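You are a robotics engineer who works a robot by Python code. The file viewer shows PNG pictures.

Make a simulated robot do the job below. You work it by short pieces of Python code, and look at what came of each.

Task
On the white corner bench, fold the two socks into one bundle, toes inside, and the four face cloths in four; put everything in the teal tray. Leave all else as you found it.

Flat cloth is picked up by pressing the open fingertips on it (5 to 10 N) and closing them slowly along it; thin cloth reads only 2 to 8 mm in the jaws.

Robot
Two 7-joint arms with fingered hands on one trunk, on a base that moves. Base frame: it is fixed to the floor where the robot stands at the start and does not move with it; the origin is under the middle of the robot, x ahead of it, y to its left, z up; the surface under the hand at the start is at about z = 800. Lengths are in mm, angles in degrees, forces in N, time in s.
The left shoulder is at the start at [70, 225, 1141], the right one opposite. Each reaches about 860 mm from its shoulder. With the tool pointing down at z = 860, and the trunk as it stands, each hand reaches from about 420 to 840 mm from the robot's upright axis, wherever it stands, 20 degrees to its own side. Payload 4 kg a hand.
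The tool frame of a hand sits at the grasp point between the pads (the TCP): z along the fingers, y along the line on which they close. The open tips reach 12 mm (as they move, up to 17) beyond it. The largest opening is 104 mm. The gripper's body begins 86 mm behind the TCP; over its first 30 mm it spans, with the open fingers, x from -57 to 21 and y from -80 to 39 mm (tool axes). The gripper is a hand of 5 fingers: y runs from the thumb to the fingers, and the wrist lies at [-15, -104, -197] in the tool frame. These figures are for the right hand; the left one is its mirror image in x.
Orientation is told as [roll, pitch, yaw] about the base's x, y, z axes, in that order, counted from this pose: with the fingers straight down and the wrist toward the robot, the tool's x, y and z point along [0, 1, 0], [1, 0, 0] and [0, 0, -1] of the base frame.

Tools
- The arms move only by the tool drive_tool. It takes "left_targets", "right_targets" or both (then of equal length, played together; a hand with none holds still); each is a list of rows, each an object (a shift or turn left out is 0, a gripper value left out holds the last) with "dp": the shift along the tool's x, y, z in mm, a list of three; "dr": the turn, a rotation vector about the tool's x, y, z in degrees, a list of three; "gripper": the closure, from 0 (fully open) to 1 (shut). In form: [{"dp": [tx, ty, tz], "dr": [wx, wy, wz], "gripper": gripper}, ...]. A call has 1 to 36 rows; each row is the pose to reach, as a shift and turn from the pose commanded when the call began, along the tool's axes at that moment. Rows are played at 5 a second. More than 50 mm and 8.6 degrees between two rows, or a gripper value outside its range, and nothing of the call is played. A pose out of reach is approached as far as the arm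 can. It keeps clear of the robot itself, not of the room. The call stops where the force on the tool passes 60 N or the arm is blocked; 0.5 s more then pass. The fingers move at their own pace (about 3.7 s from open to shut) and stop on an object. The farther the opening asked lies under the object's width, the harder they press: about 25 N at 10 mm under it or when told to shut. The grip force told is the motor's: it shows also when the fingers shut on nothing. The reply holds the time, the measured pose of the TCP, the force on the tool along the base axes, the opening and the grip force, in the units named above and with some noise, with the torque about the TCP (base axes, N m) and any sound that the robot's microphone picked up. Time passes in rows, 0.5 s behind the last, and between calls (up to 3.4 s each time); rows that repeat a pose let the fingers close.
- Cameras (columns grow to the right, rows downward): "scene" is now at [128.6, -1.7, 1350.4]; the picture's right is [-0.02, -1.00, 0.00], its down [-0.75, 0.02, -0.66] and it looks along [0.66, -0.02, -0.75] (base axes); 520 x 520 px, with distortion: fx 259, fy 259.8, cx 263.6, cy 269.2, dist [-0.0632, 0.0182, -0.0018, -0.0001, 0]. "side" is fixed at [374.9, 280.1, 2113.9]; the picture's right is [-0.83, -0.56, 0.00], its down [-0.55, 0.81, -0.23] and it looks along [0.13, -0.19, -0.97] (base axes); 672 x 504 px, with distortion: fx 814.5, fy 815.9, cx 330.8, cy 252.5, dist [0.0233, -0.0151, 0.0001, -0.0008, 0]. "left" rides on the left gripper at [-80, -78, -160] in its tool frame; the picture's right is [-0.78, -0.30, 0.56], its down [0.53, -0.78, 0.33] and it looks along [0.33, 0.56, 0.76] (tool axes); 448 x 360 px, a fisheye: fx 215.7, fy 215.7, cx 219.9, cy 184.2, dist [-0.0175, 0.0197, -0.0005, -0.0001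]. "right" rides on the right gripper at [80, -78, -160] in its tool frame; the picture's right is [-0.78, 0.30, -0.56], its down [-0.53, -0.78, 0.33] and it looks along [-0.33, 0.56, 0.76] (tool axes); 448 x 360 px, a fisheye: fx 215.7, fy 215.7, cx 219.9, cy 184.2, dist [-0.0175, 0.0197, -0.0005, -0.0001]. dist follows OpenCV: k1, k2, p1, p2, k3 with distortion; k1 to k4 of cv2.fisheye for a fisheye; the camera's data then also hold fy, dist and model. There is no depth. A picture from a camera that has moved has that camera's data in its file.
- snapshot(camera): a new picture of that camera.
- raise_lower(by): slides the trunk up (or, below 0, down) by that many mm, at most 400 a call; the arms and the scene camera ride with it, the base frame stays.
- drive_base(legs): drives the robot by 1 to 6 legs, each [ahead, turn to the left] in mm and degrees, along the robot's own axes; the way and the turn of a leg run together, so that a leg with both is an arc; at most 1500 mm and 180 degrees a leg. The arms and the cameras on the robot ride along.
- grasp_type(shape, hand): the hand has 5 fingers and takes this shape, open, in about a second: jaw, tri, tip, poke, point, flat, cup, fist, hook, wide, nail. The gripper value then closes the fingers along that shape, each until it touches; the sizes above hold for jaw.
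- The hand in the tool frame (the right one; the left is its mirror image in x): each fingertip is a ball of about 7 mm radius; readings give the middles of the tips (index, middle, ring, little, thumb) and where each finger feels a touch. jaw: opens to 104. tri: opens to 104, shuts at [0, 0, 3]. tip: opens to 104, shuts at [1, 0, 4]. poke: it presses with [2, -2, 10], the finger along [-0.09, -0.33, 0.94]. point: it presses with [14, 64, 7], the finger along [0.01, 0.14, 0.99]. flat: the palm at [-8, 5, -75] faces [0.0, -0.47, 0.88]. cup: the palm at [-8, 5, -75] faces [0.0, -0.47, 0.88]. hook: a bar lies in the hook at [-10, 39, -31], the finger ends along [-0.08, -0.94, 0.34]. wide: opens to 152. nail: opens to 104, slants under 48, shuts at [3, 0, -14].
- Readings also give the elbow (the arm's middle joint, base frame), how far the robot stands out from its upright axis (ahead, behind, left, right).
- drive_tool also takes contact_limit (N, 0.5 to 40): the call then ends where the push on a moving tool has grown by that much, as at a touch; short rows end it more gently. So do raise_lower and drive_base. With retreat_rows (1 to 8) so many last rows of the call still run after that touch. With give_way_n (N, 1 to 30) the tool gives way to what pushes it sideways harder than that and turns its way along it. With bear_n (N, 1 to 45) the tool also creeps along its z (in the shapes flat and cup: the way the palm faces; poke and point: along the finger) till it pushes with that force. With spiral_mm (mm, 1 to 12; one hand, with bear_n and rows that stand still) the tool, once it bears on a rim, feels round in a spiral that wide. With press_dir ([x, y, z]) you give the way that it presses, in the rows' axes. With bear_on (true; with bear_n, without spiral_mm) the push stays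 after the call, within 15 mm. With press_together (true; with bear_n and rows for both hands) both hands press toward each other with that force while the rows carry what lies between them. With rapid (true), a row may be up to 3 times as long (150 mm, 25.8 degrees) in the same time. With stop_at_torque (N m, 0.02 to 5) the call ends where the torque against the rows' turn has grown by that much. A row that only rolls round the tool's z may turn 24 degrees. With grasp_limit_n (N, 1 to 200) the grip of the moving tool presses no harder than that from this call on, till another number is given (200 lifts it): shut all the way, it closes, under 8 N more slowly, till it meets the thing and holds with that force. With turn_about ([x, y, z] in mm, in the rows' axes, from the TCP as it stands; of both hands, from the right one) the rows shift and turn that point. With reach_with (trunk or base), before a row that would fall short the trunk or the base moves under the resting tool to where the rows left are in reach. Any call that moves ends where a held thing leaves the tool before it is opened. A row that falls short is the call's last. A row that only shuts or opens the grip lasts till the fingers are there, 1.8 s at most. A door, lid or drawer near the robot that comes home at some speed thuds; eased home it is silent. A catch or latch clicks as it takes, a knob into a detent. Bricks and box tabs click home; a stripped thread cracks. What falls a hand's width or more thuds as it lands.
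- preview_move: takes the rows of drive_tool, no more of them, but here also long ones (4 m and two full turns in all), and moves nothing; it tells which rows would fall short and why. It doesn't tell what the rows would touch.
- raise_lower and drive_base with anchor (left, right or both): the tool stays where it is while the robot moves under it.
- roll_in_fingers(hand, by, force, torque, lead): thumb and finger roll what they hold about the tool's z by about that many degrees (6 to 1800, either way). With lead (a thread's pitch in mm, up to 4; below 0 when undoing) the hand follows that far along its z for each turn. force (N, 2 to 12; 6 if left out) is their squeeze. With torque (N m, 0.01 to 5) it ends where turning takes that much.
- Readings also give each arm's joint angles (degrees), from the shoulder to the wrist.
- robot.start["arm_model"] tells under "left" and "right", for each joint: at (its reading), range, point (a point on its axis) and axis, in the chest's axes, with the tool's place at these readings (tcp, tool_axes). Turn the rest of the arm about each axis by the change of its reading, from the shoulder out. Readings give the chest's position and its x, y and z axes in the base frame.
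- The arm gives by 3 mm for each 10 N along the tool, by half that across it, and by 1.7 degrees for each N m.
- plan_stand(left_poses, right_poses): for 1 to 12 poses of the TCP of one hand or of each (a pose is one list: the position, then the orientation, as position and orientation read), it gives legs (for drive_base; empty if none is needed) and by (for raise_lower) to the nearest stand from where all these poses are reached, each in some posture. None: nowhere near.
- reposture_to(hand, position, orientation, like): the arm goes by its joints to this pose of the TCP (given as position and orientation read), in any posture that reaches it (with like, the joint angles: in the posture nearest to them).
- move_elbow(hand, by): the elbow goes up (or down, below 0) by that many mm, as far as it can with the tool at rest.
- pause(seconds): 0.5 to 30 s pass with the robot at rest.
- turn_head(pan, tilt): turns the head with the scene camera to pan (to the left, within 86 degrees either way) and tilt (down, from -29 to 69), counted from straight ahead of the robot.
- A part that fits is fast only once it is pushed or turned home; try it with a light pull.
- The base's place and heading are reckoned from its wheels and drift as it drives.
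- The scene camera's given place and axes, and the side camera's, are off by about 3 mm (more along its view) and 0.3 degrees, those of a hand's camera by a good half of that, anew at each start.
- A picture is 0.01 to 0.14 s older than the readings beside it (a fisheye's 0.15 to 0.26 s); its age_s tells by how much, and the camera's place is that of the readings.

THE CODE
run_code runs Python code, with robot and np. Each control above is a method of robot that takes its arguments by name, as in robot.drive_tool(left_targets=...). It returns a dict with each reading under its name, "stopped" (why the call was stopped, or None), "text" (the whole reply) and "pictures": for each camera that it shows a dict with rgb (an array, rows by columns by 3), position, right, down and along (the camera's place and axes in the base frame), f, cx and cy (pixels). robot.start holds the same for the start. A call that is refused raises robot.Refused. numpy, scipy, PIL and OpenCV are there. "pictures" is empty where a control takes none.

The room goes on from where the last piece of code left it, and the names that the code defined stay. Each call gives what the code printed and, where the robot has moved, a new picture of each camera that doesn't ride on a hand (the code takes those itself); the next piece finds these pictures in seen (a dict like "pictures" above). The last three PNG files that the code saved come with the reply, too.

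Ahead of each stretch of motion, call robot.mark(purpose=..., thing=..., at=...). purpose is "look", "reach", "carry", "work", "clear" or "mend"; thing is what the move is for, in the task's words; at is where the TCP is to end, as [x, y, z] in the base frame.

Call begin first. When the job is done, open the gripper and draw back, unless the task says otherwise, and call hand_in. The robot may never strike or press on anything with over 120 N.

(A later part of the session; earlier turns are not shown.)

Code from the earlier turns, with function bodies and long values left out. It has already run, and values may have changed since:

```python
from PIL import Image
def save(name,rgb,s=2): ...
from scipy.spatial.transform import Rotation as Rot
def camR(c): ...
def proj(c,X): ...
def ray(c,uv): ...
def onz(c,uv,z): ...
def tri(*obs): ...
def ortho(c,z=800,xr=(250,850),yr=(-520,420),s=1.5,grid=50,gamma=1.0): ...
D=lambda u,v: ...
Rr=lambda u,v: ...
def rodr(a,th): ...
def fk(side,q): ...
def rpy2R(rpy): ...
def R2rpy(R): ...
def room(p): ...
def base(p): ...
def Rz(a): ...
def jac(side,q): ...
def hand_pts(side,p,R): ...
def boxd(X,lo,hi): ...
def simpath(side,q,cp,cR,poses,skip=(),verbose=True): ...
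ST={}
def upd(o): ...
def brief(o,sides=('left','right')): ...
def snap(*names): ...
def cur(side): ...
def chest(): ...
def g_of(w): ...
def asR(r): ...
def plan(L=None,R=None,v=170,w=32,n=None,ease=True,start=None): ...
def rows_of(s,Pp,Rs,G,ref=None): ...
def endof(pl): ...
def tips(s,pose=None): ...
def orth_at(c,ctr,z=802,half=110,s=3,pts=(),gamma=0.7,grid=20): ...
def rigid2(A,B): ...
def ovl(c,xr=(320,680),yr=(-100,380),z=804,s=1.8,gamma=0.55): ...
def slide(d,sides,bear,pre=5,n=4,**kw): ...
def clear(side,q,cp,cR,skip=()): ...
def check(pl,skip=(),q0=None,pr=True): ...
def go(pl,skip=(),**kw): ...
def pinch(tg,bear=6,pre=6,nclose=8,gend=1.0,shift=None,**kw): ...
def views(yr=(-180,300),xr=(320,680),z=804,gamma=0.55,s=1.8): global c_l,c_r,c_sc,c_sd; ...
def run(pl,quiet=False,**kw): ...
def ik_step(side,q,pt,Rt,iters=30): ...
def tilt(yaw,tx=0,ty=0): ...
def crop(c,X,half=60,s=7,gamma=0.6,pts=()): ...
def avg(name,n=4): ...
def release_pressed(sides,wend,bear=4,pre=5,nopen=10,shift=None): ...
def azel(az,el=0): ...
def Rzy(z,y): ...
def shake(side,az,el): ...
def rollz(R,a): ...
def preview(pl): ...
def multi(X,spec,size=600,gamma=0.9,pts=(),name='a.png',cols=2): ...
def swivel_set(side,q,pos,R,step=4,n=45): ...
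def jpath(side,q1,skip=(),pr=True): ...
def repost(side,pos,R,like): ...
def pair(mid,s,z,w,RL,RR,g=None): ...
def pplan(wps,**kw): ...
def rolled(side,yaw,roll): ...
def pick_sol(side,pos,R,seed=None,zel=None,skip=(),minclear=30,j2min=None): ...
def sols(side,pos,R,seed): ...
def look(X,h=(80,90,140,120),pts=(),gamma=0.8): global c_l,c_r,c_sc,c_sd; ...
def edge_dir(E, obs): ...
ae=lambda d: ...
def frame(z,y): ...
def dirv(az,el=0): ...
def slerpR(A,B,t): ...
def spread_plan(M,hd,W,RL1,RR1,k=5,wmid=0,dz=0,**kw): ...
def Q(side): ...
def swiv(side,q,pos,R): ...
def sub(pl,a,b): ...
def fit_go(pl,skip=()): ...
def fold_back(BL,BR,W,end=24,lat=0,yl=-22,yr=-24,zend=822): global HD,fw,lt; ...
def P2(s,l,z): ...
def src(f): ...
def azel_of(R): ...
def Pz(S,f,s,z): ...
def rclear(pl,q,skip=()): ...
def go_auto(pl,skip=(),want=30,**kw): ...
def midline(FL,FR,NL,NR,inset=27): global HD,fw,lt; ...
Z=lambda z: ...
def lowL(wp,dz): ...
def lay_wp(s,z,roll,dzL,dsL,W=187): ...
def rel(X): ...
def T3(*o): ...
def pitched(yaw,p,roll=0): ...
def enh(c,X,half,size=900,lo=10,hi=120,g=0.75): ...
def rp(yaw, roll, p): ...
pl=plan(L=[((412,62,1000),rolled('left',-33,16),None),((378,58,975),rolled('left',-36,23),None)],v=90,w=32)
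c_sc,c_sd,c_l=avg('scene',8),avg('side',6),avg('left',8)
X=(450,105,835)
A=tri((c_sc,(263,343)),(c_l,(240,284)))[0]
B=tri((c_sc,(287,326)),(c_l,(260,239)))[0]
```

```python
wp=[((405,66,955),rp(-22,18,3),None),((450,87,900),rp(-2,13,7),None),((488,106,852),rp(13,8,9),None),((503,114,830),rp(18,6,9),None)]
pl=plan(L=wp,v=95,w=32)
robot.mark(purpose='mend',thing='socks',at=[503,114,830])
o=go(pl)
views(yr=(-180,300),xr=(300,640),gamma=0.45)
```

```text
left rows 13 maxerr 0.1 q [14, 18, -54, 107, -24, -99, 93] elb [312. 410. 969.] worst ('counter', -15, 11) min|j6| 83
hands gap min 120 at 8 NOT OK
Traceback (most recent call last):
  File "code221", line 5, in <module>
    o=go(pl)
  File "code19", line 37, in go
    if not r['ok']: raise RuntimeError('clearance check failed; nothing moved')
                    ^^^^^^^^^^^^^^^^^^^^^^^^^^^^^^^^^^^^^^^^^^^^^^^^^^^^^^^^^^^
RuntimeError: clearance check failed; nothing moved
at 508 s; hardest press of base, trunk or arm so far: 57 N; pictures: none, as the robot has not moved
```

```python
for ys,rs,ps in [((-24,-8,4,8),(16,9,5,3),(0,0,0,0)),((-24,-6,8,14),(16,8,3,0),(0,0,-2,-2)),((-26,-14,-6,-2),(16,9,5,3),(0,0,2,2))]:
    wp=[(p,rp(y,r,q),None) for p,y,r,q in zip([(405,66,955),(450,87,900),(488,106,852),(503,114,830)],ys,rs,ps)]
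    pl=plan(L=wp,v=95,w=32); check(pl); preview(pl)
```

```text
left rows 13 maxerr 0.1 q [19, 23, -54, 110, -8, -96, 85] elb [342. 428. 985.] worst ('counter', 1, 11) min|j6| 84
hands gap min 120 at 7 NOT OK
preview: every row is in reach
left rows 13 maxerr 0.1 q [20, 20, -52, 107, -7, -102, 86] elb [343. 406. 982.] worst ('counter', -2, 12) min|j6| 84
hands gap min 112 at 7 NOT OK
preview: every row is in reach
left rows 13 maxerr 0.1 q [18, 27, -55, 112, -7, -89, 80] elb [346. 449. 993.] worst ('counter', 9, 12) min|j6| 83
hands gap min 131 at 6 OK
preview: every row is in reach
at 508 s; hardest press of base, trunk or arm so far: 57 N; pictures: scene, side
```

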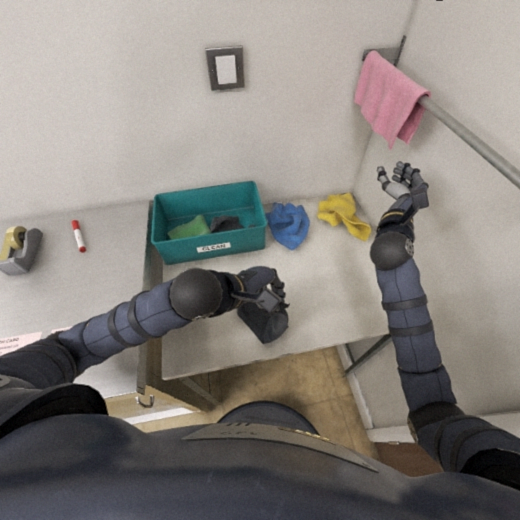

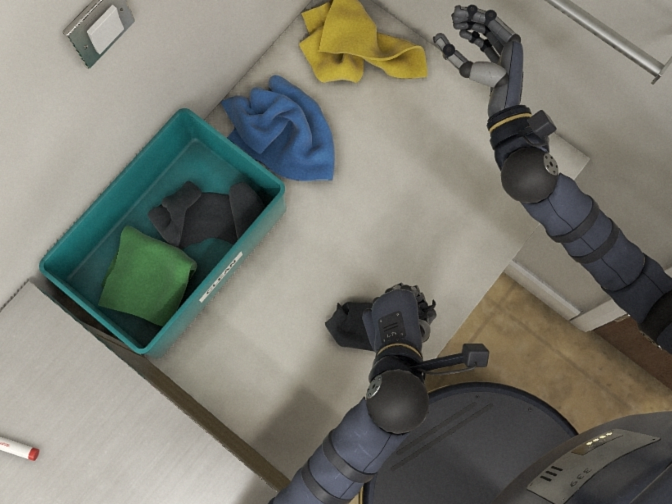

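```python
wp=[(p,rp(y,r,q),None) for p,y,r,q in zip([(405,66,955),(450,87,900),(488,106,852),(503,114,831)],(-25,-11,0,4),(16,9,4,2),(0,0,0,0))]
pl=plan(L=wp,v=95,w=32)
robot.mark(purpose='mend',thing='socks',at=[503,114,831])
o=go(pl)
views(yr=(-180,300),xr=(300,640),gamma=0.45)
```

```text
left rows 13 maxerr 0.1 q [19, 25, -54, 110, -7, -95, 82] elb [346. 432. 989.] worst ('counter', 5, 11) min|j6| 83
hands gap min 124 at 7 OK
t 511.4 stopped: None
  left [501.9, 114.5, 831.1] [-2.1, 0.2, 4.3] F [-0.8, -0.1, -1.6] w 7.4 gf 14.8 q [20, 25, -55, 110, -6, -95, 83] elb [348.0, 433.0, 990.0]
  * left joints allow a turn about the tool's z of: [270.0, -50.0]
  * hardest press of base, trunk or arm so far: 57 N
  * stops so far: 2
at 511 s; hardest press of base, trunk or arm so far: 57 N; pictures: scene, side, hands.png, o1.png
```

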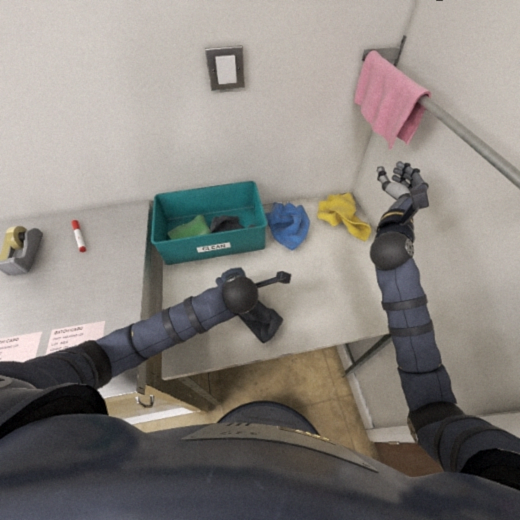

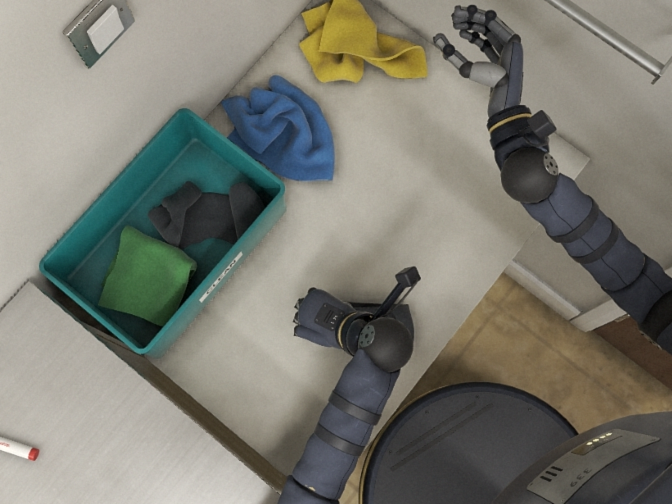

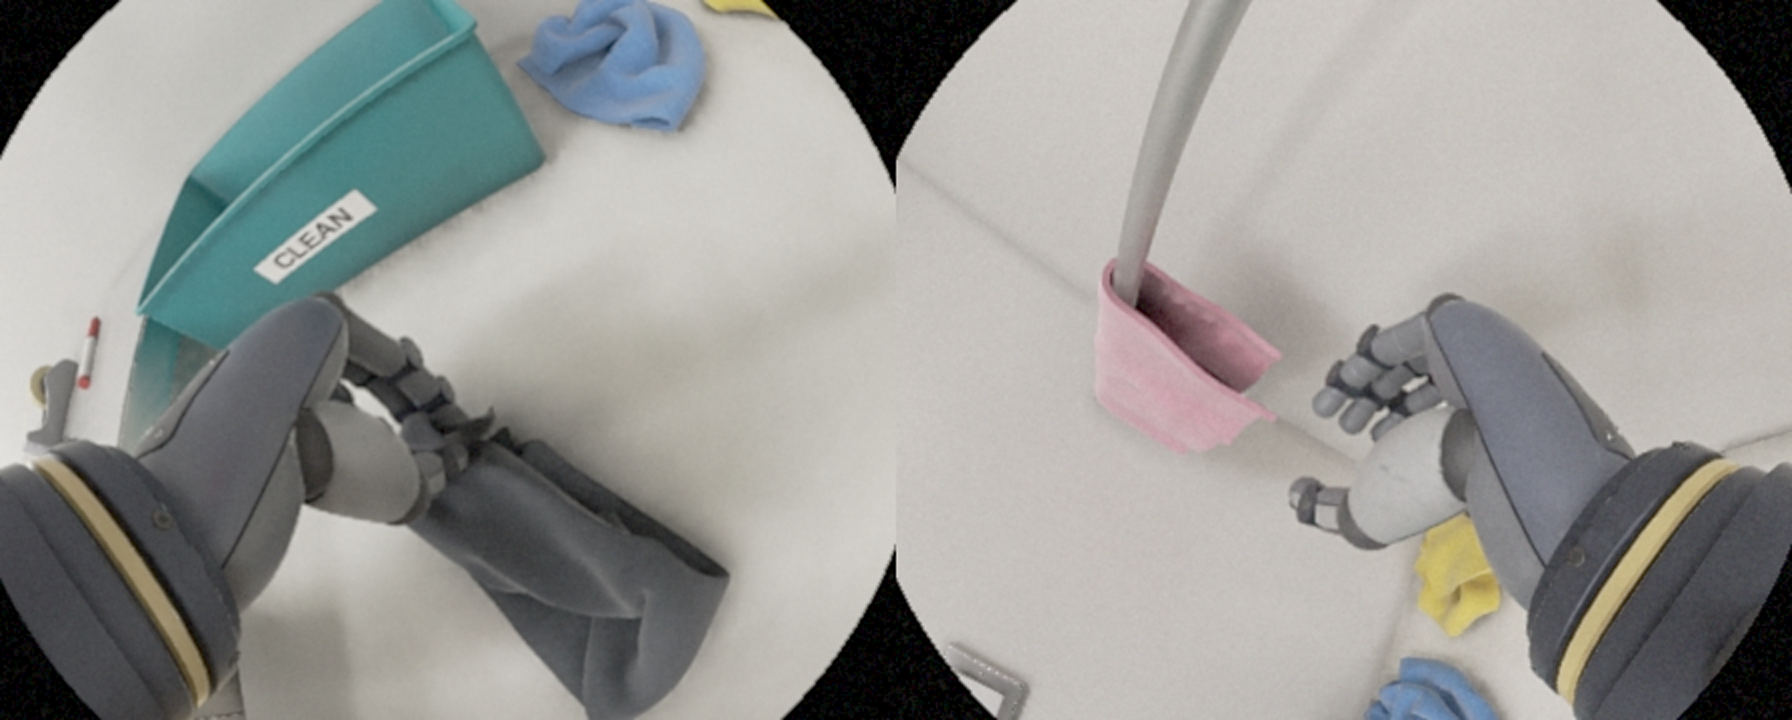

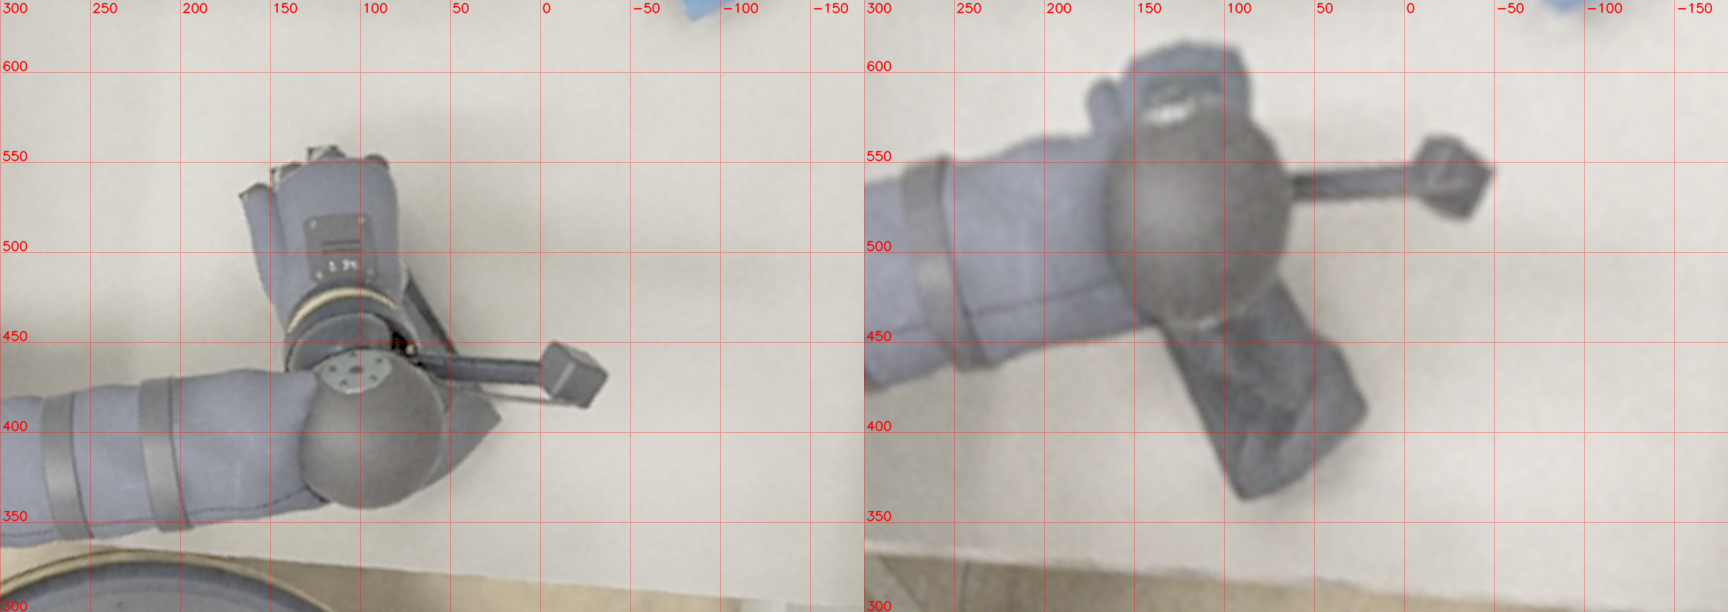

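```python
for yw,ro in [(110,0),(95,0),(110,-8)]:
    R1=rolled('right',yw,ro)
    pl=plan(L=[((490,125,880),rolled('left',-8,6),None),((455,165,925),rolled('left',-25,16),None),((432,200,925),rolled('left',-42,24),None),((430,205,922),rolled('left',-45,25),None),((430,205,922),rolled('left',-45,25),None)],
      R=[((545,-190,1050),shake('right',16,-26),g_of(36)),((520,-95,950),rolled('right',-35,22),g_of(50)),((500,-10,890),rolled('right',35,6),g_of(66)),((484,85,862),rolled('right',yw-12,ro),g_of(72)),((481,97,835),R1,g_of(72))],v=150,w=40)
    print(yw,ro); check(pl); preview(pl); print(rclear(pl,Q('right'),()))
```

```text
110 0
left rows 32 maxerr 0.2 q [11, 74, -47, 133, 48, -34, 46] elb [ 352.  639. 1174.] worst ('counter', 7, 0) min|j6| 34
right rows 32 maxerr 0.0 q [57, 2, -80, 59, 95, -74, -85] elb [ 268. -149. 1097.] worst ('wallR', -12, 16) min|j6| 47
hands gap min 48 at 31 NOT OK
preview: right hand would fall short: row 29 (row 29: the arm would meet the robot's body; short by 8.0 mm and 225.0 degrees; another posture of the arm reaches the last pose; with reach_with the robot looks for a place from which the rows are in reach)
-12
95 0
left rows 30 maxerr 0.1 q [11, 74, -47, 133, 48, -34, 46] elb [ 352.  639. 1174.] worst ('counter', 7, 0) min|j6| 34
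right rows 30 maxerr 0.0 q [55, 7, -80, 68, 90, -65, -69] elb [ 250. -174. 1088.] worst ('wallR', -13, 17) min|j6| 47
hands gap min 48 at 29 NOT OK
preview: right hand would fall short: row 29 (row 29: the arm would meet the robot's body; short by 9.0 mm and 231.0 degrees; another posture of the arm reaches the last pose; with reach_with the robot looks for a place from which the rows are in reach)
-13
110 -8
left rows 32 maxerr 0.1 q [11, 74, -47, 133, 48, -34, 46] elb [ 352.  639. 1174.] worst ('counter', 7, 0) min|j6| 34
right rows 32 maxerr 0.0 q [56, 7, -81, 68, 93, -67, -86] elb [ 251. -175. 1090.] worst ('wallR', -12, 16) min|j6| 47
hands gap min 46 at 31 NOT OK
preview: right hand would fall short: row 29 (row 29: the arm would meet the robot's body; short by 8.0 mm and 227.0 degrees; another posture of the arm reaches the last pose; with reach_with the robot looks for a place from which the rows are in reach)
-12
at 511 s; hardest press of base, trunk or arm so far: 57 N; pictures: scene, side
```

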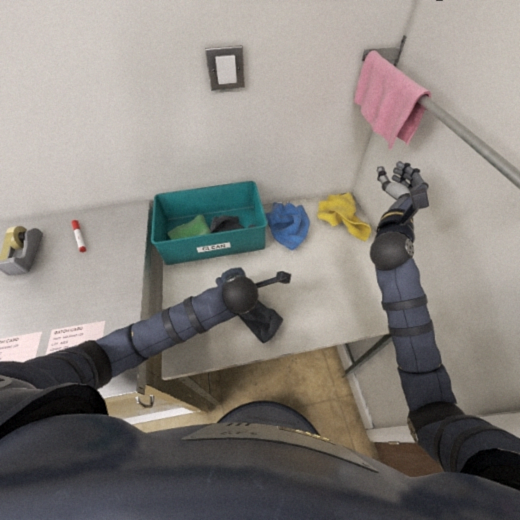

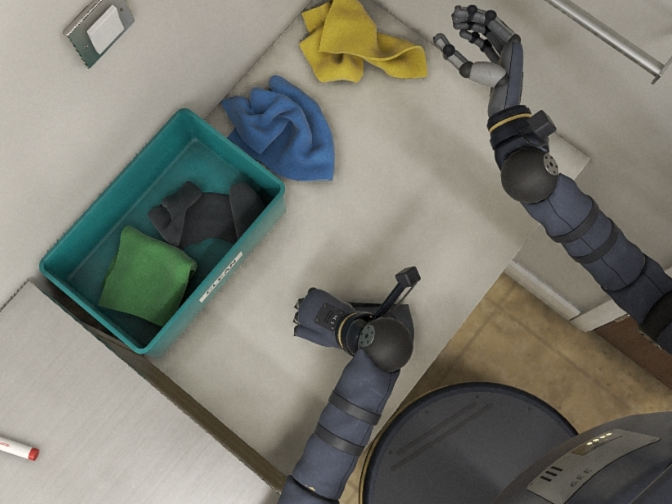

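```python
pl=plan(L=[((480,105,930),rolled('left',-6,10),None),((490,110,1120),rolled('left',-18,34),None),((520,120,1300),rolled('left',-22,46),None)],
        R=[((548,-215,1075),shake('right',10,-16),g_of(32)),((525,-150,1005),shake('right',28,-30),g_of(34)),((500,-95,975),shake('right',42,-32),g_of(34))],v=135,w=32)
r=check(pl); ok=preview(pl); print(rclear(pl,Q('right'),()))
if r['ok'] and ok:
    robot.mark(purpose='mend',thing='socks',at=[520,120,1300])
    o=go(pl)
```

```text
left rows 20 maxerr 0.1 q [58, 32, -7, 125, 70, -105, 75] elb [ 491.  421. 1140.] worst ('counter', 7, 0) min|j6| 95
right rows 20 maxerr 0.2 q [16, 37, -41, 117, 7, -44, 105] elb [  17. -252. 1017.] worst ('wallR', 2, 19) min|j6| 44
hands gap min 129 at 2 NOT OK
preview: every row is in reach
2
at 511 s; hardest press of base, trunk or arm so far: 57 N; pictures: scene, side
```

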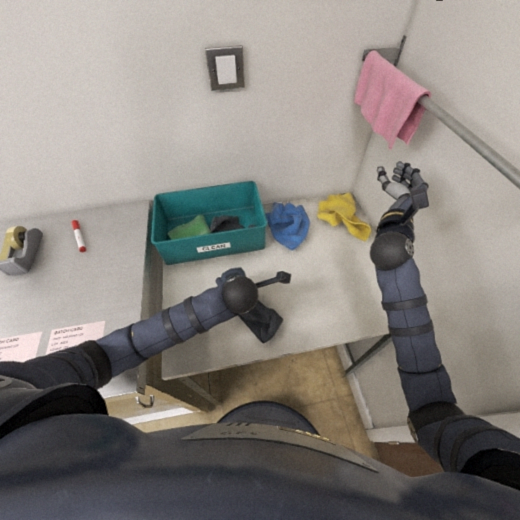

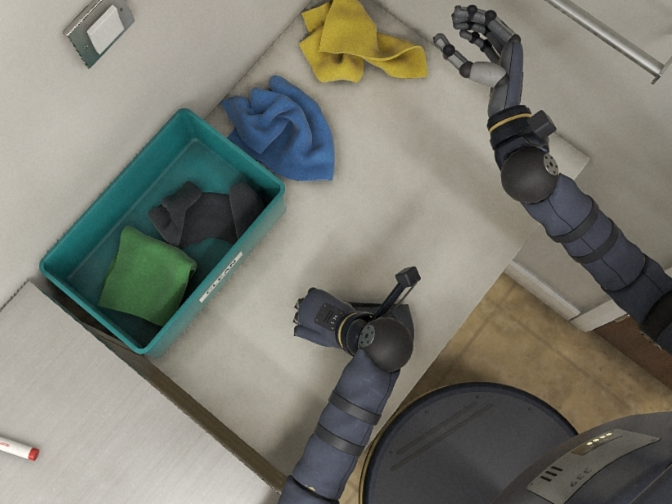

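```python
for p,az,el in [((525,-60,975),35,-35),((530,-50,975),30,-30),((540,-40,975),40,-30),((520,-50,960),25,-25)]:
    pl=plan(L=[((480,105,930),rolled('left',-6,10),None),((495,115,1120),rolled('left',-18,34),None),((535,135,1300),rolled('left',-22,46),None)],
        R=[((548,-215,1075),shake('right',8,-12),g_of(32)),((535,-135,1010),shake('right',20,-24),g_of(34)),(p,shake('right',az,el),g_of(34))],v=135,w=32)
    print(p,az,el); r=check(pl); print(rclear(pl,Q('right'),()))
```

```text
(525, -60, 975) 35 -35
left rows 20 maxerr 0.1 q [57, 34, -6, 123, 72, -103, 72] elb [ 488.  438. 1141.] worst ('counter', 7, 0) min|j6| 94
right rows 20 maxerr 0.1 q [18, 25, -43, 116, -5, -58, 107] elb [  58. -202.  987.] worst ('pink', 29, 0) min|j6| 46
hands gap min 125 at 2 OK
56
(530, -50, 975) 30 -30
left rows 20 maxerr 0.1 q [57, 34, -6, 123, 72, -103, 72] elb [ 488.  438. 1141.] worst ('counter', 7, 0) min|j6| 94
right rows 20 maxerr 0.2 q [14, 19, -42, 115, -16, -56, 113] elb [  51. -169.  971.] worst ('pink', 29, 0) min|j6| 46
hands gap min 125 at 2 OK
73
(540, -40, 975) 40 -30
left rows 20 maxerr 0.1 q [57, 34, -6, 123, 72, -103, 72] elb [ 488.  438. 1141.] worst ('counter', 7, 0) min|j6| 94
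right rows 20 maxerr 0.2 q [19, 25, -45, 112, -4, -49, 108] elb [  63. -204.  990.] worst ('pink', 29, 0) min|j6| 46
hands gap min 125 at 2 OK
53
(520, -50, 960) 25 -25
left rows 20 maxerr 0.1 q [57, 34, -6, 123, 72, -103, 72] elb [ 488.  438. 1141.] worst ('counter', 7, 0) min|j6| 94
right rows 20 maxerr 0.1 q [6, 16, -40, 113, -28, -51, 121] elb [  25. -138.  957.] worst ('pink', 29, 0) min|j6| 46
hands gap min 125 at 2 OK
73
at 511 s; hardest press of base, trunk or arm so far: 57 N; pictures: none, as the robot has not moved
```

```python
pl=plan(L=[((480,105,930),rolled('left',-6,10),None),((495,115,1120),rolled('left',-18,34),None),((535,135,1300),rolled('left',-22,46),None)],
        R=[((548,-215,1075),shake('right',8,-12),g_of(32)),((535,-135,1010),shake('right',22,-24),g_of(34)),((535,-50,975),shake('right',38,-30),g_of(34))],v=135,w=32)
robot.mark(purpose='mend',thing='socks',at=[535,135,1300])
o=go(pl)
```

```text
left rows 20 maxerr 0.1 q [57, 34, -6, 123, 72, -103, 72] elb [ 488.  438. 1141.] worst ('counter', 7, 0) min|j6| 94
right rows 20 maxerr 0.1 q [18, 25, -44, 113, -5, -50, 110] elb [  56. -204.  988.] worst ('pink', 29, 0) min|j6| 46
hands gap min 125 at 2 OK
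t 515.9 stopped: None
  left [535.0, 133.6, 1300.3] [-45.9, -0.1, -22.0] F [2.7, 1.0, -0.8] w 7.4 gf 14.6 q [58, 41, -11, 123, 76, -96, 74] elb [485.0, 469.0, 1158.0]
  right [535.7, -50.7, 974.2] [59.9, 0.0, -52.2] F [0.4, -2.4, -0.4] w 33.3 gf 0.0 q [18, 25, -44, 113, -5, -50, 110] elb [56.0, -203.0, 988.0]
  * left joints allow a turn about the tool's z of: [220.0, -140.0]
  * right joints allow a turn about the tool's z of: [120.0, -330.0]
  * hardest press of base, trunk or arm so far: 57 N
  * stops so far: 2
at 516 s; hardest press of base, trunk or arm so far: 57 N; pictures: scene, side
```

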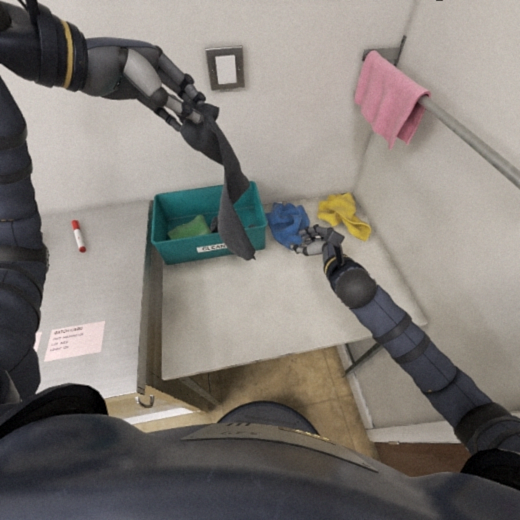

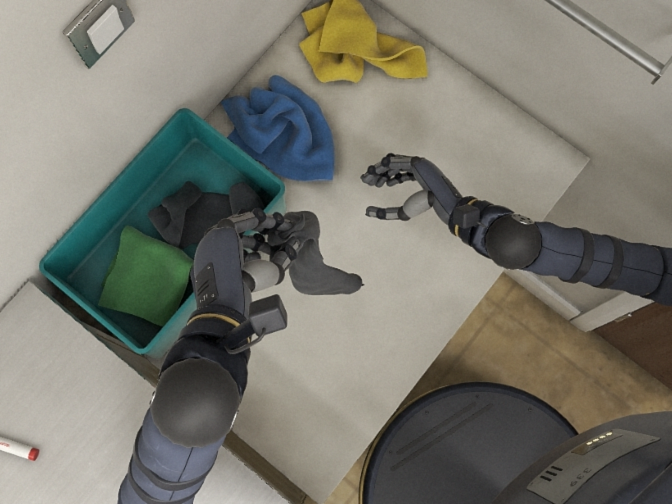

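```python
look(np.array([535,110,1090.]),h=(120,90,110,170),gamma=0.55)
```

```text
at 518 s; hardest press of base, trunk or arm so far: 57 N; pictures: a.png
```

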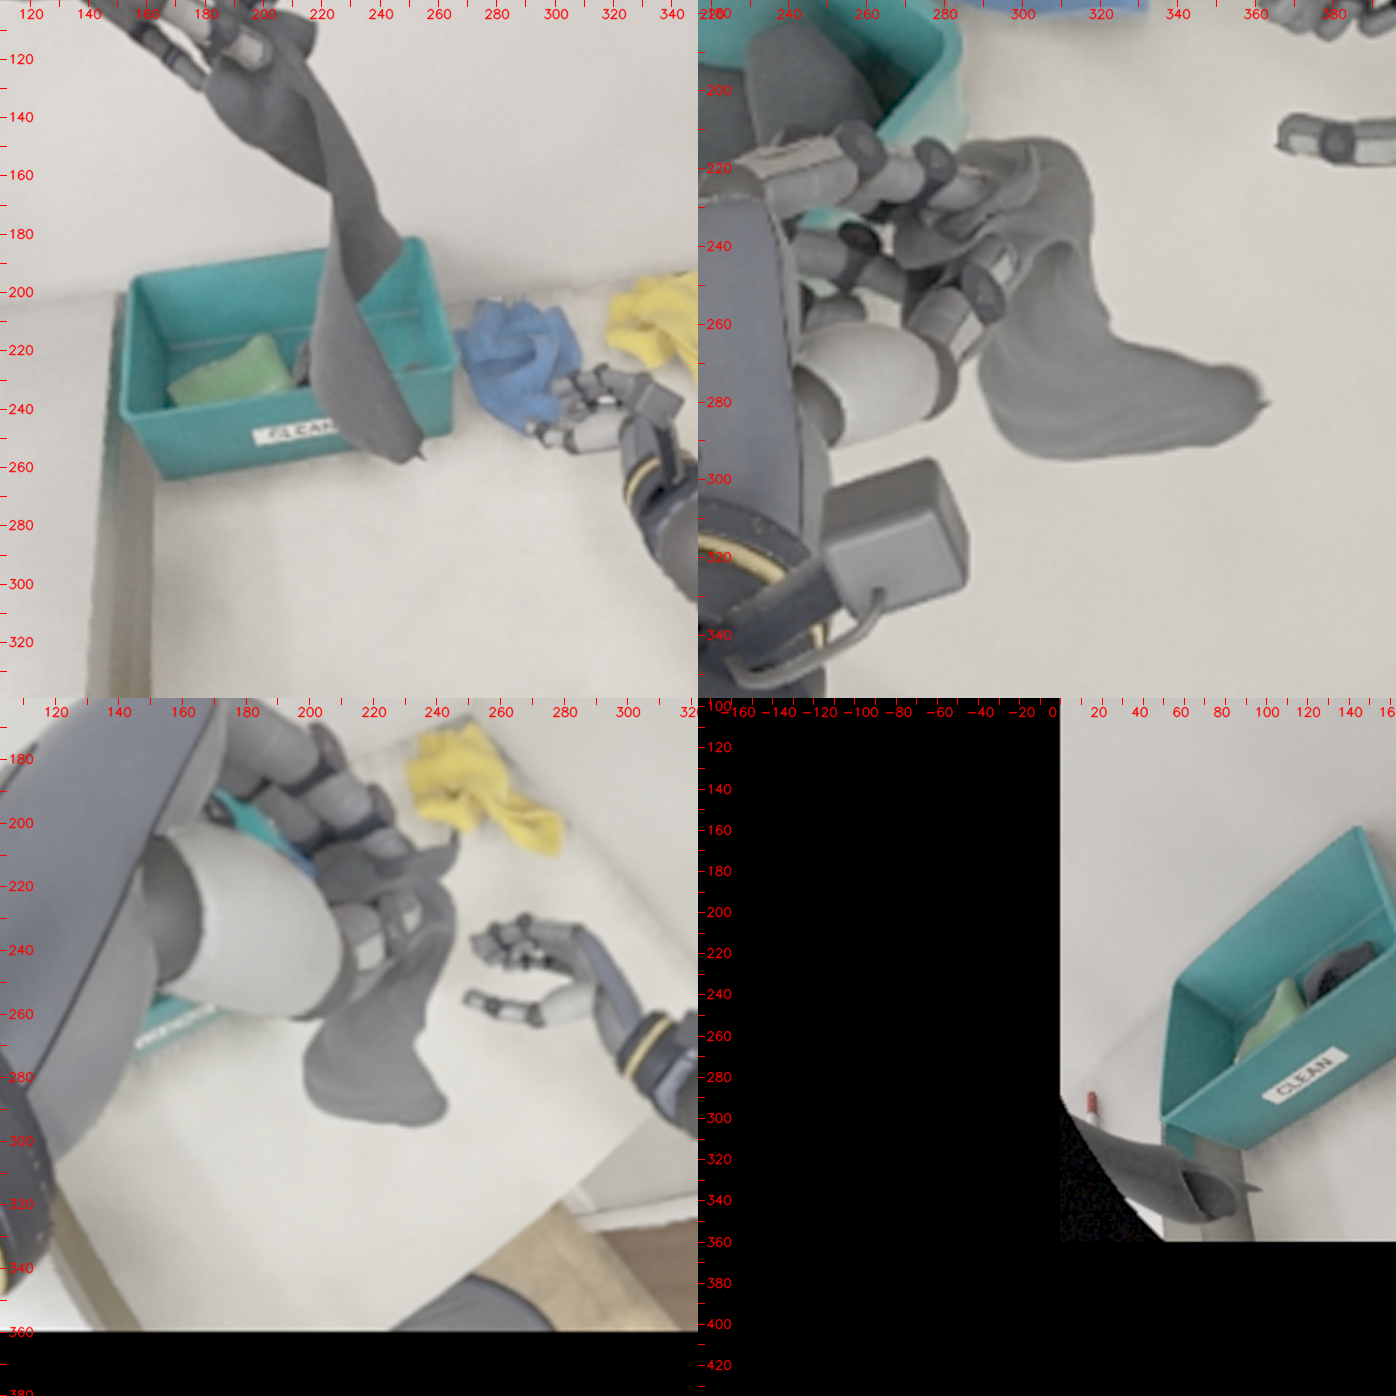

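```python
c_sc,c_sd,c_l,c_r=avg('scene',5),avg('side',5),avg('left',5),avg('right',5)
X,e=tri((c_sc,(255,257)),(c_sd,(364,280)),(c_r,(97,335))); print(X.round(),e)
X=X+[8,8,25]
Image.fromarray(np.vstack([np.hstack([enh(c_sc,X,30,640,hi=150),enh(c_sd,X,45,640,hi=160)]),np.hstack([enh(c_l,X,40,640,hi=170),enh(c_r,X,55,640,hi=150)])])).save('a.png')
```

```text
[ 478.   70. 1020.] [2.3, 4.9, 6.8]
at 519 s; hardest press of base, trunk or arm so far: 57 N; pictures: a.png
```

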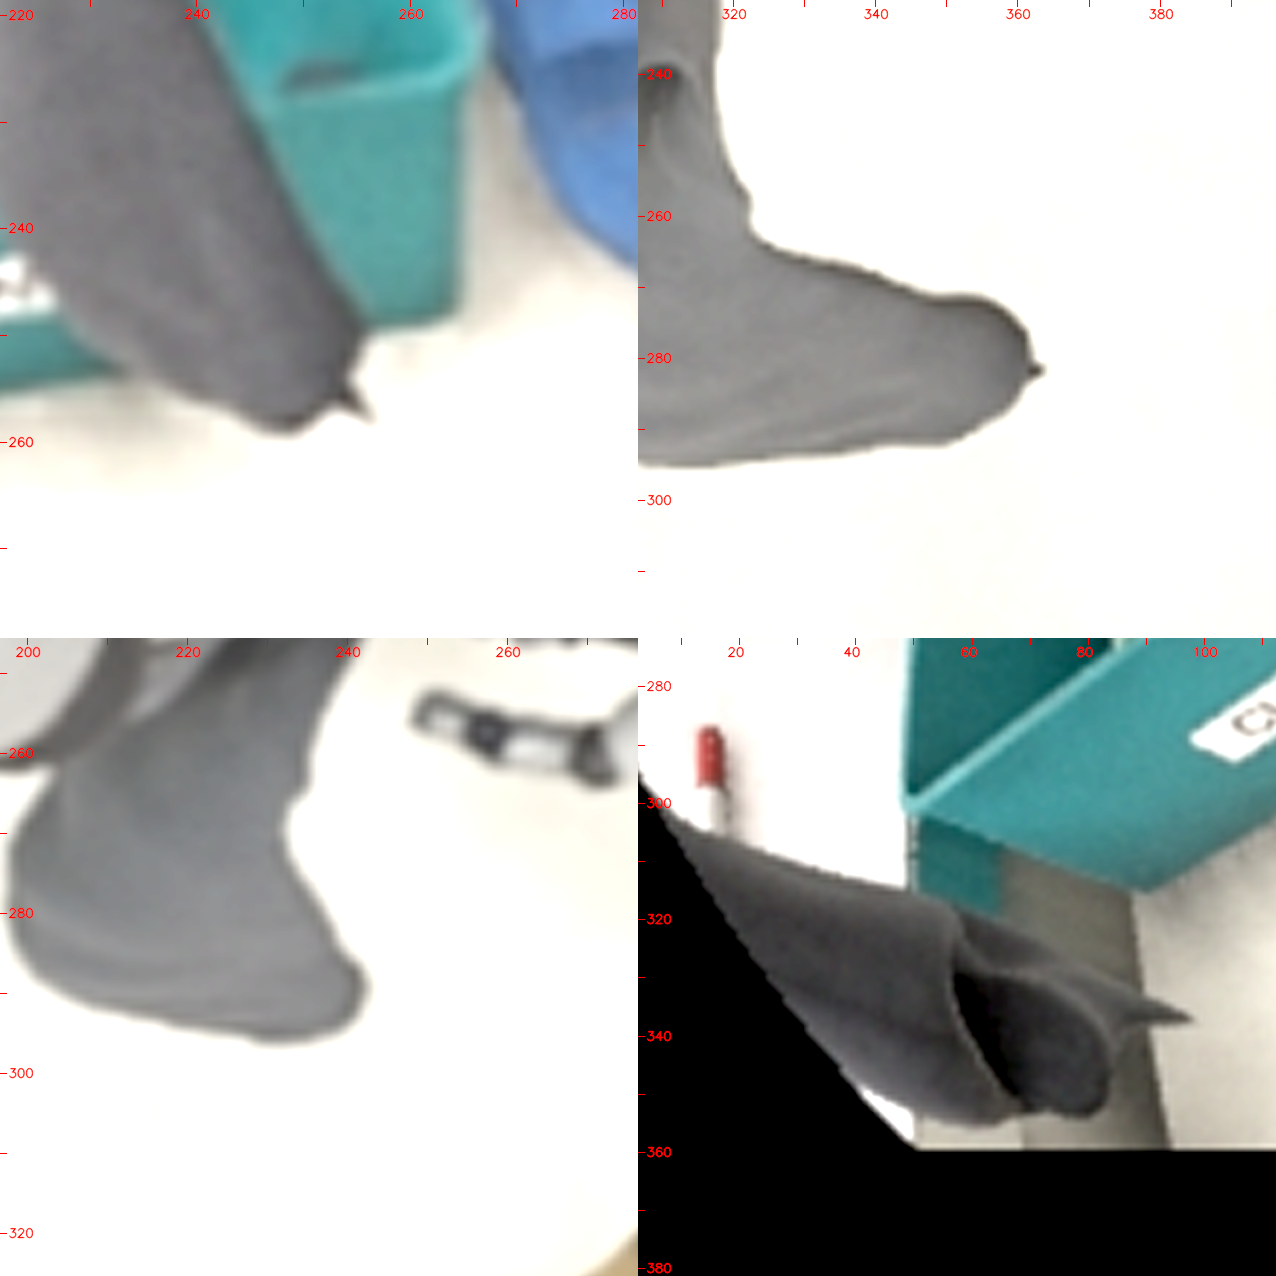

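```python
Rg=shake('right',52,-28); G=np.array([487,78,1040.])
pre=G-Rg[:,2]*42
pl=plan(R=[((485,-8,1025),shake('right',45,-30),g_of(42)),(pre,Rg,g_of(48))],v=110)
r=check(pl); ok=preview(pl); print(rclear(pl,Q('right'),()))
if r['ok'] and ok:
    robot.mark(purpose='mend',thing='socks',at=pre.round().tolist())
    o=go(pl)
    look(G,h=(35,50,50,70),gamma=0.55,pts=[G])
```

```text
right rows 9 maxerr 0.1 q [20, 26, -50, 133, 3, -61, 104] elb [  65. -213.  995.] worst ('wallR', 34, 4) min|j6| 50
hands gap min 209 at 8 OK
preview: every row is in reach
34
right rows 9 maxerr 0.1 q [20, 26, -50, 133, 3, -61, 104] elb [  65. -213.  995.] worst ('wallR', 34, 4) min|j6| 50
hands gap min 209 at 8 OK
t 521.0 stopped: None
  right [462.9, 48.4, 1059.3] [62.2, -0.2, -37.9] F [0.2, -2.7, -0.5] w 47.0 gf 0.1 q [20, 27, -50, 133, 3, -61, 105] elb [63.0, -215.0, 996.0]
  * right joints allow a turn about the tool's z of: [90.0, -330.0]
  * hardest press of base, trunk or arm so far: 57 N
  * stops so far: 2
at 521 s; hardest press of base, trunk or arm so far: 57 N; pictures: scene, side, a.png
```

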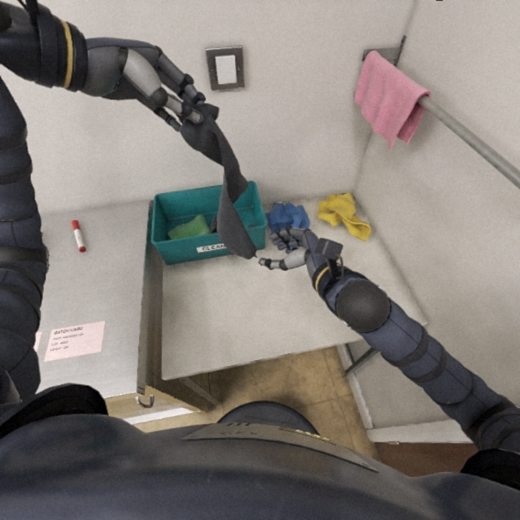

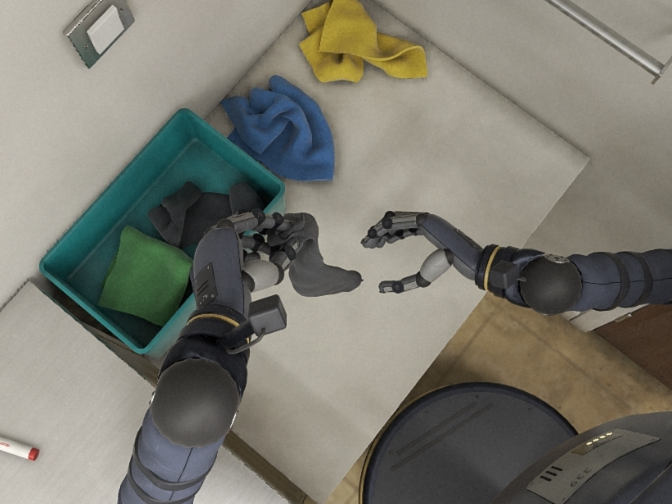

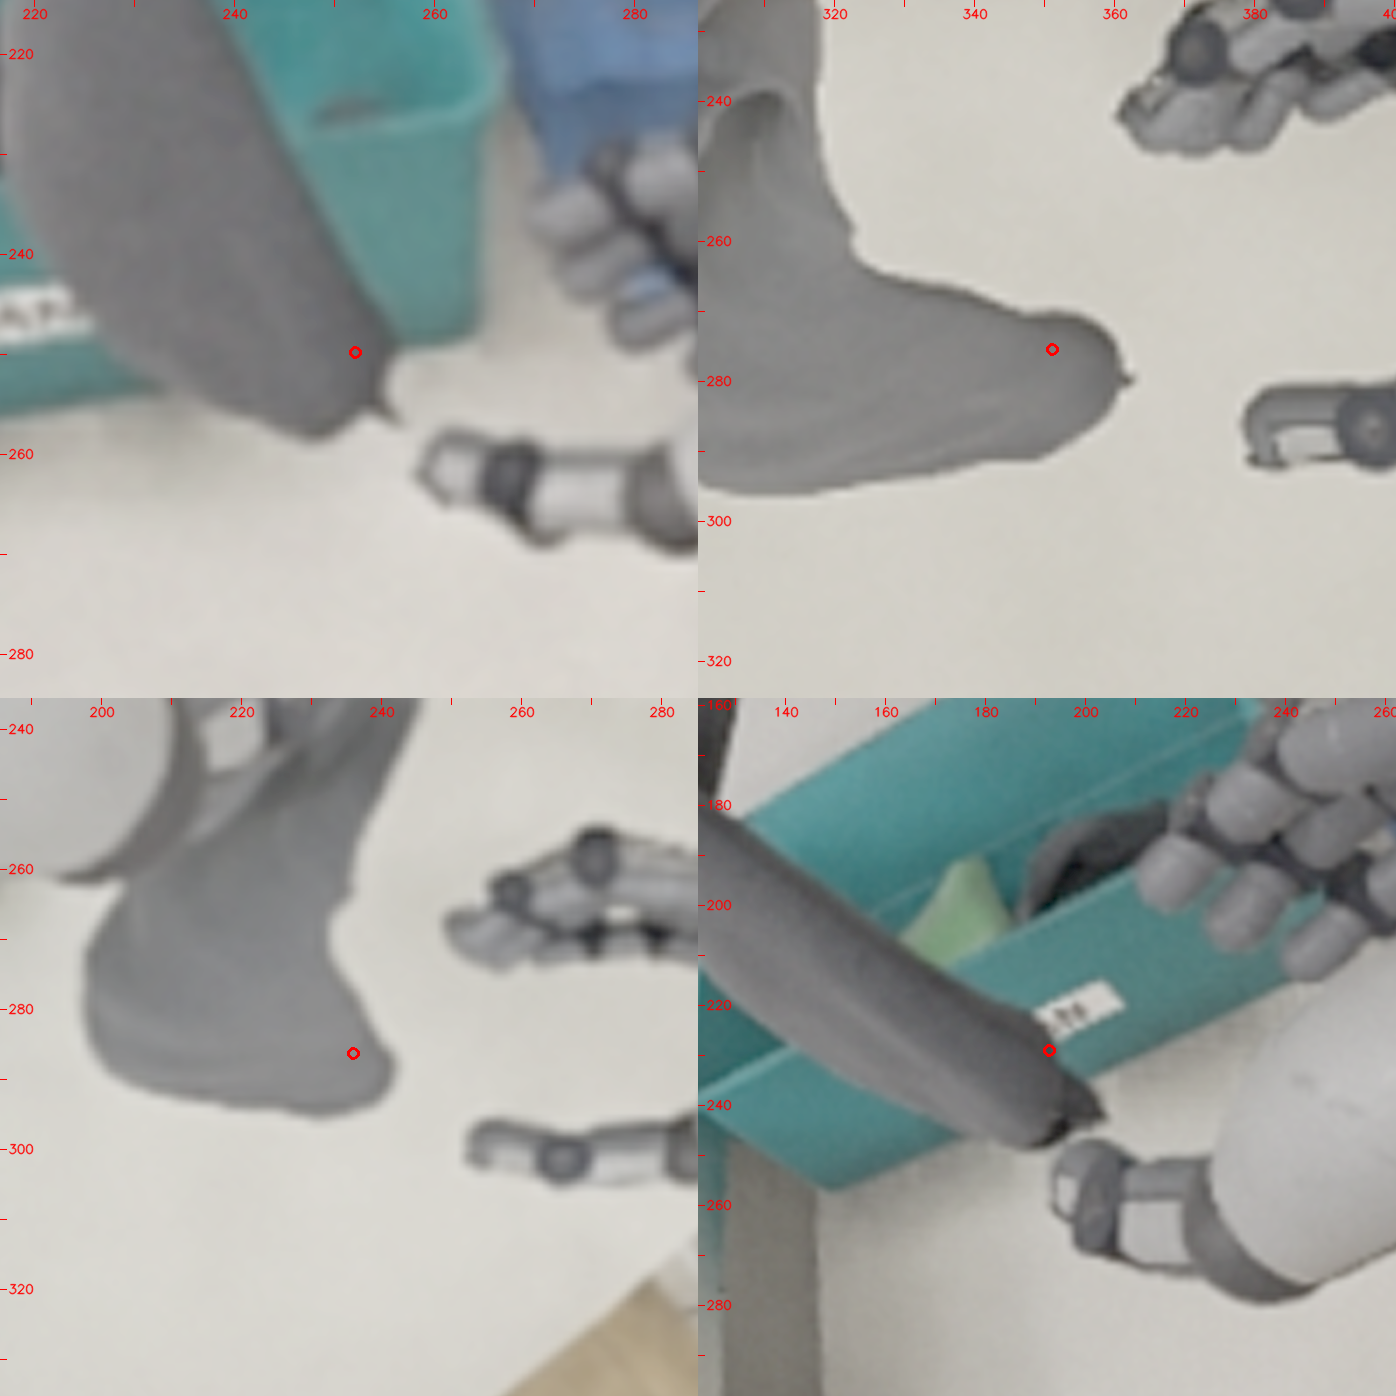

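```python
print(tri((c_sc,(256,257)),(c_sd,(362,280)),(c_r,(203,242))))
G,e=tri((c_sc,(247.5,249)),(c_sd,(348,281)),(c_r,(186,234))); print(G.round(),e)
G=G-Rg[:,2]*1
pl=plan(R=[(G,Rg,g_of(48)),(G,Rg,1.0)],v=60)
robot.mark(purpose='mend',thing='socks',at=G.round().tolist())
o=go(pl,grasp_limit_n=14)
o=robot.pause(seconds=0.5) if ST['right_finger_force']<5 else None
if o: upd(o); brief(o,('right',))
look(G+[10,10,40],h=(45,60,60,80),gamma=0.55)
```

```text
(array([ 471.8,   73.8, 1032.1]), [0.1, 0.4, 0.6])
[ 487.   87. 1042.] [1.3, 0.4, 2.1]
right rows 13 maxerr 0.1 q [21, 19, -54, 126, -3, -61, 105] elb [  87. -178.  982.] worst ('wallR', 47, 0) min|j6| 61
hands gap min 182 at 5 OK
t 525.5 stopped: None
  right [486.1, 86.7, 1042.8] [61.7, 0.0, -37.9] F [-0.8, -3.0, -0.9] w 12.2 gf 13.9 q [21, 18, -53, 126, -2, -61, 104] elb [87.0, -176.0, 981.0]
  * left_mean force: [2.51, 0.99, -0.4]
  * right_mean force: [-0.84, -3.02, -0.94]
  * right joints allow a turn about the tool's z of: [60.0, -330.0]
  * hardest press of base, trunk or arm so far: 57 N
  * stops so far: 2
at 526 s; hardest press of base, trunk or arm so far: 57 N; pictures: scene, side, a.png
```

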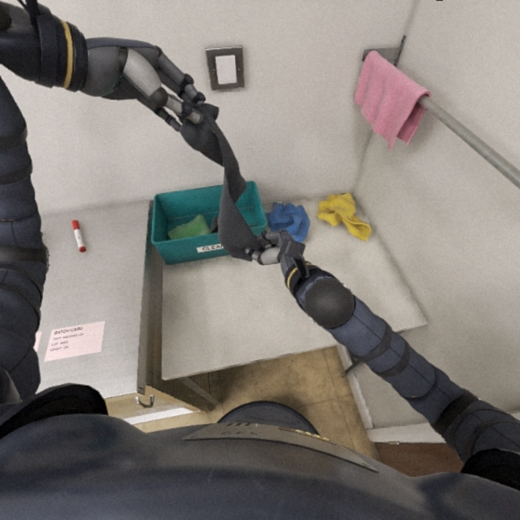

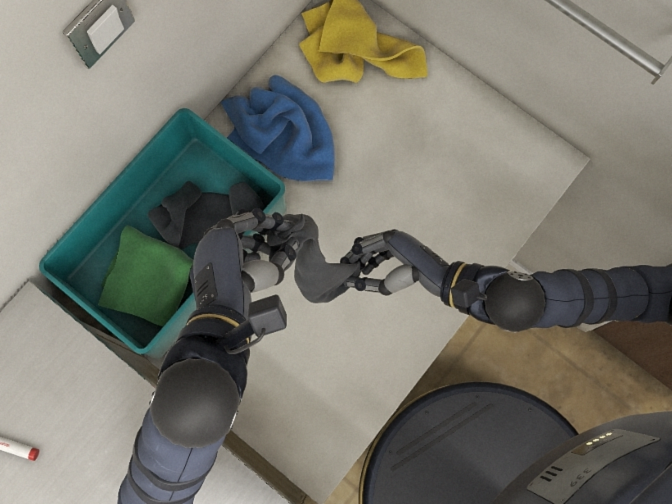

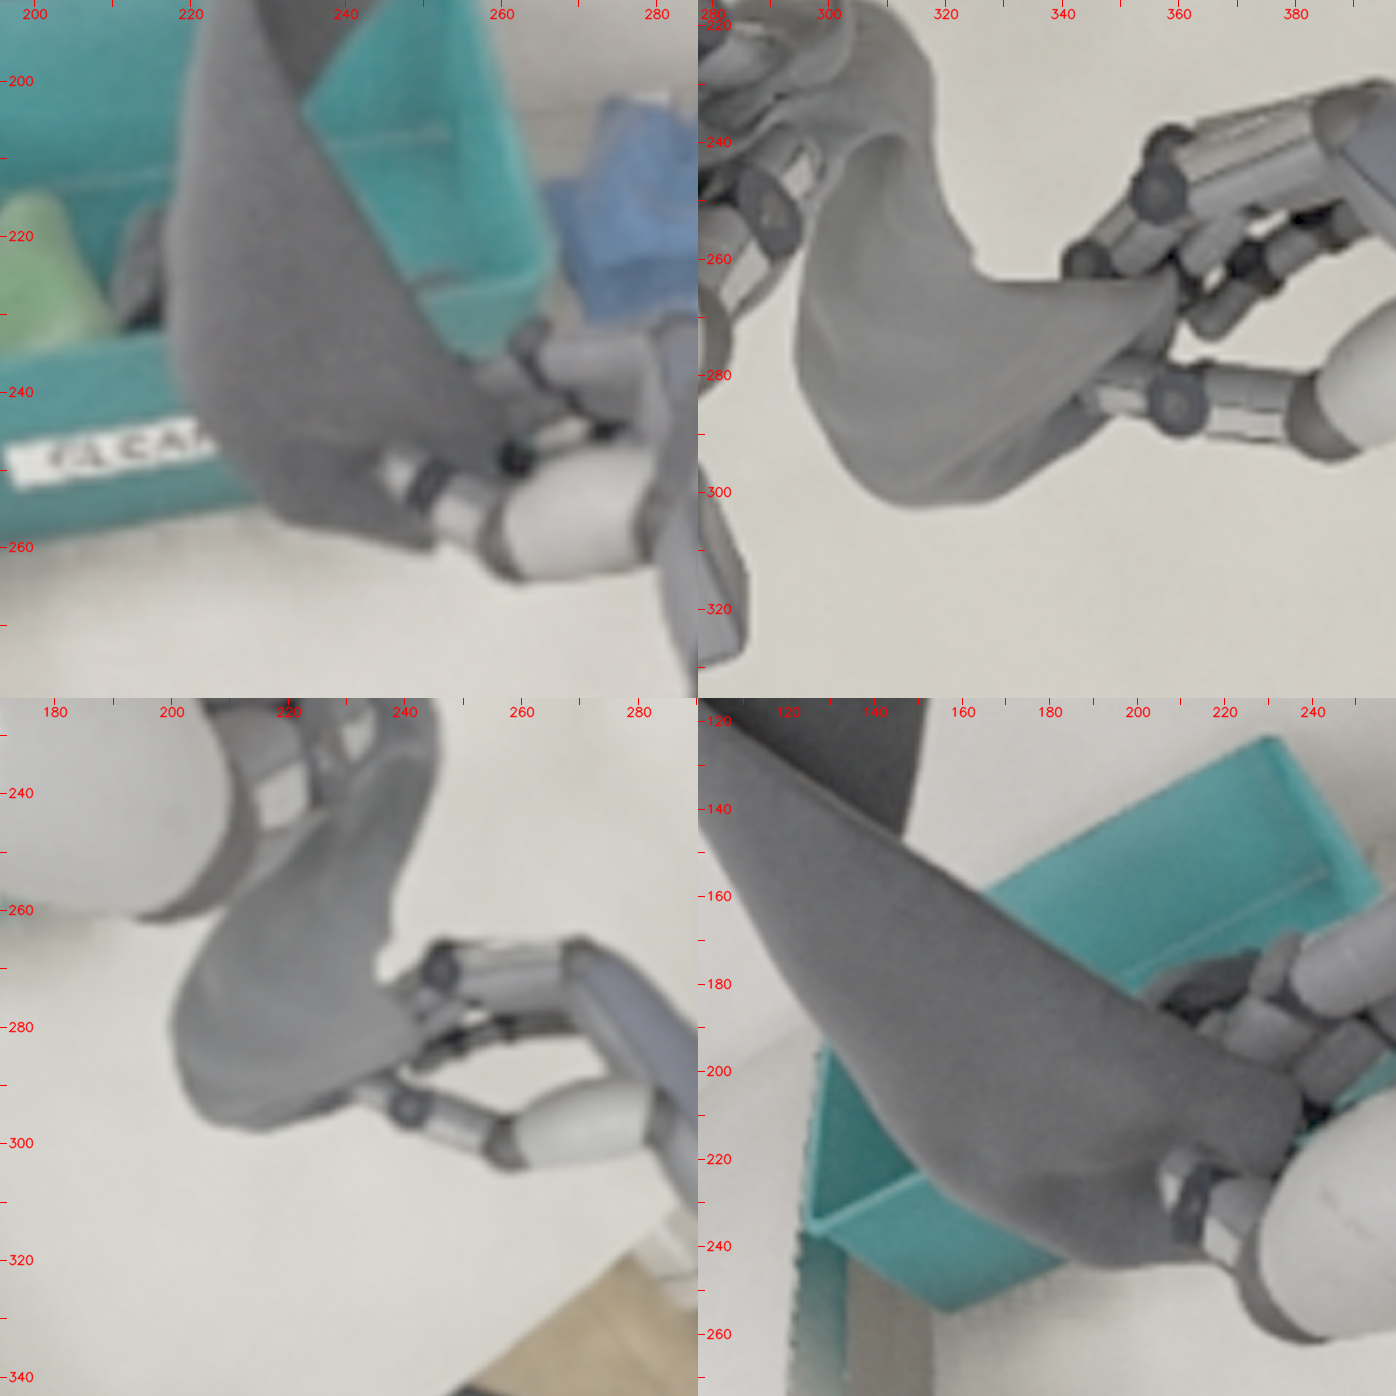

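```python
pl=spread_plan((545,95,965),-10,272,rolled('left',-16,34),rolled('right',-12,28),wmid=8,w=26)
r=check(pl); ok=preview(pl); print(rclear(pl,Q('right'),()))
if r['ok'] and ok:
    robot.mark(purpose='mend',thing='socks',at=pl['left'][0][-1].round().tolist())
    o=go_auto(pl)
    look((545,95,930),h=(70,110,150,150),gamma=0.55)
```

```text
left rows 12 maxerr 0.2 q [-6, 41, 4, 122, 52, -63, 38] elb [ 276.  566. 1024.] worst ('counter', 47, 11) min|j6| 63
right rows 12 maxerr 0.1 q [50, 35, -65, 106, 44, -55, 63] elb [ 141. -294. 1101.] worst ('wallR', -30, 9) min|j6| 52
hands gap min 183 at 0 NOT OK
preview: every row is in reach
-30
at 526 s; hardest press of base, trunk or arm so far: 57 N; pictures: scene, side
```

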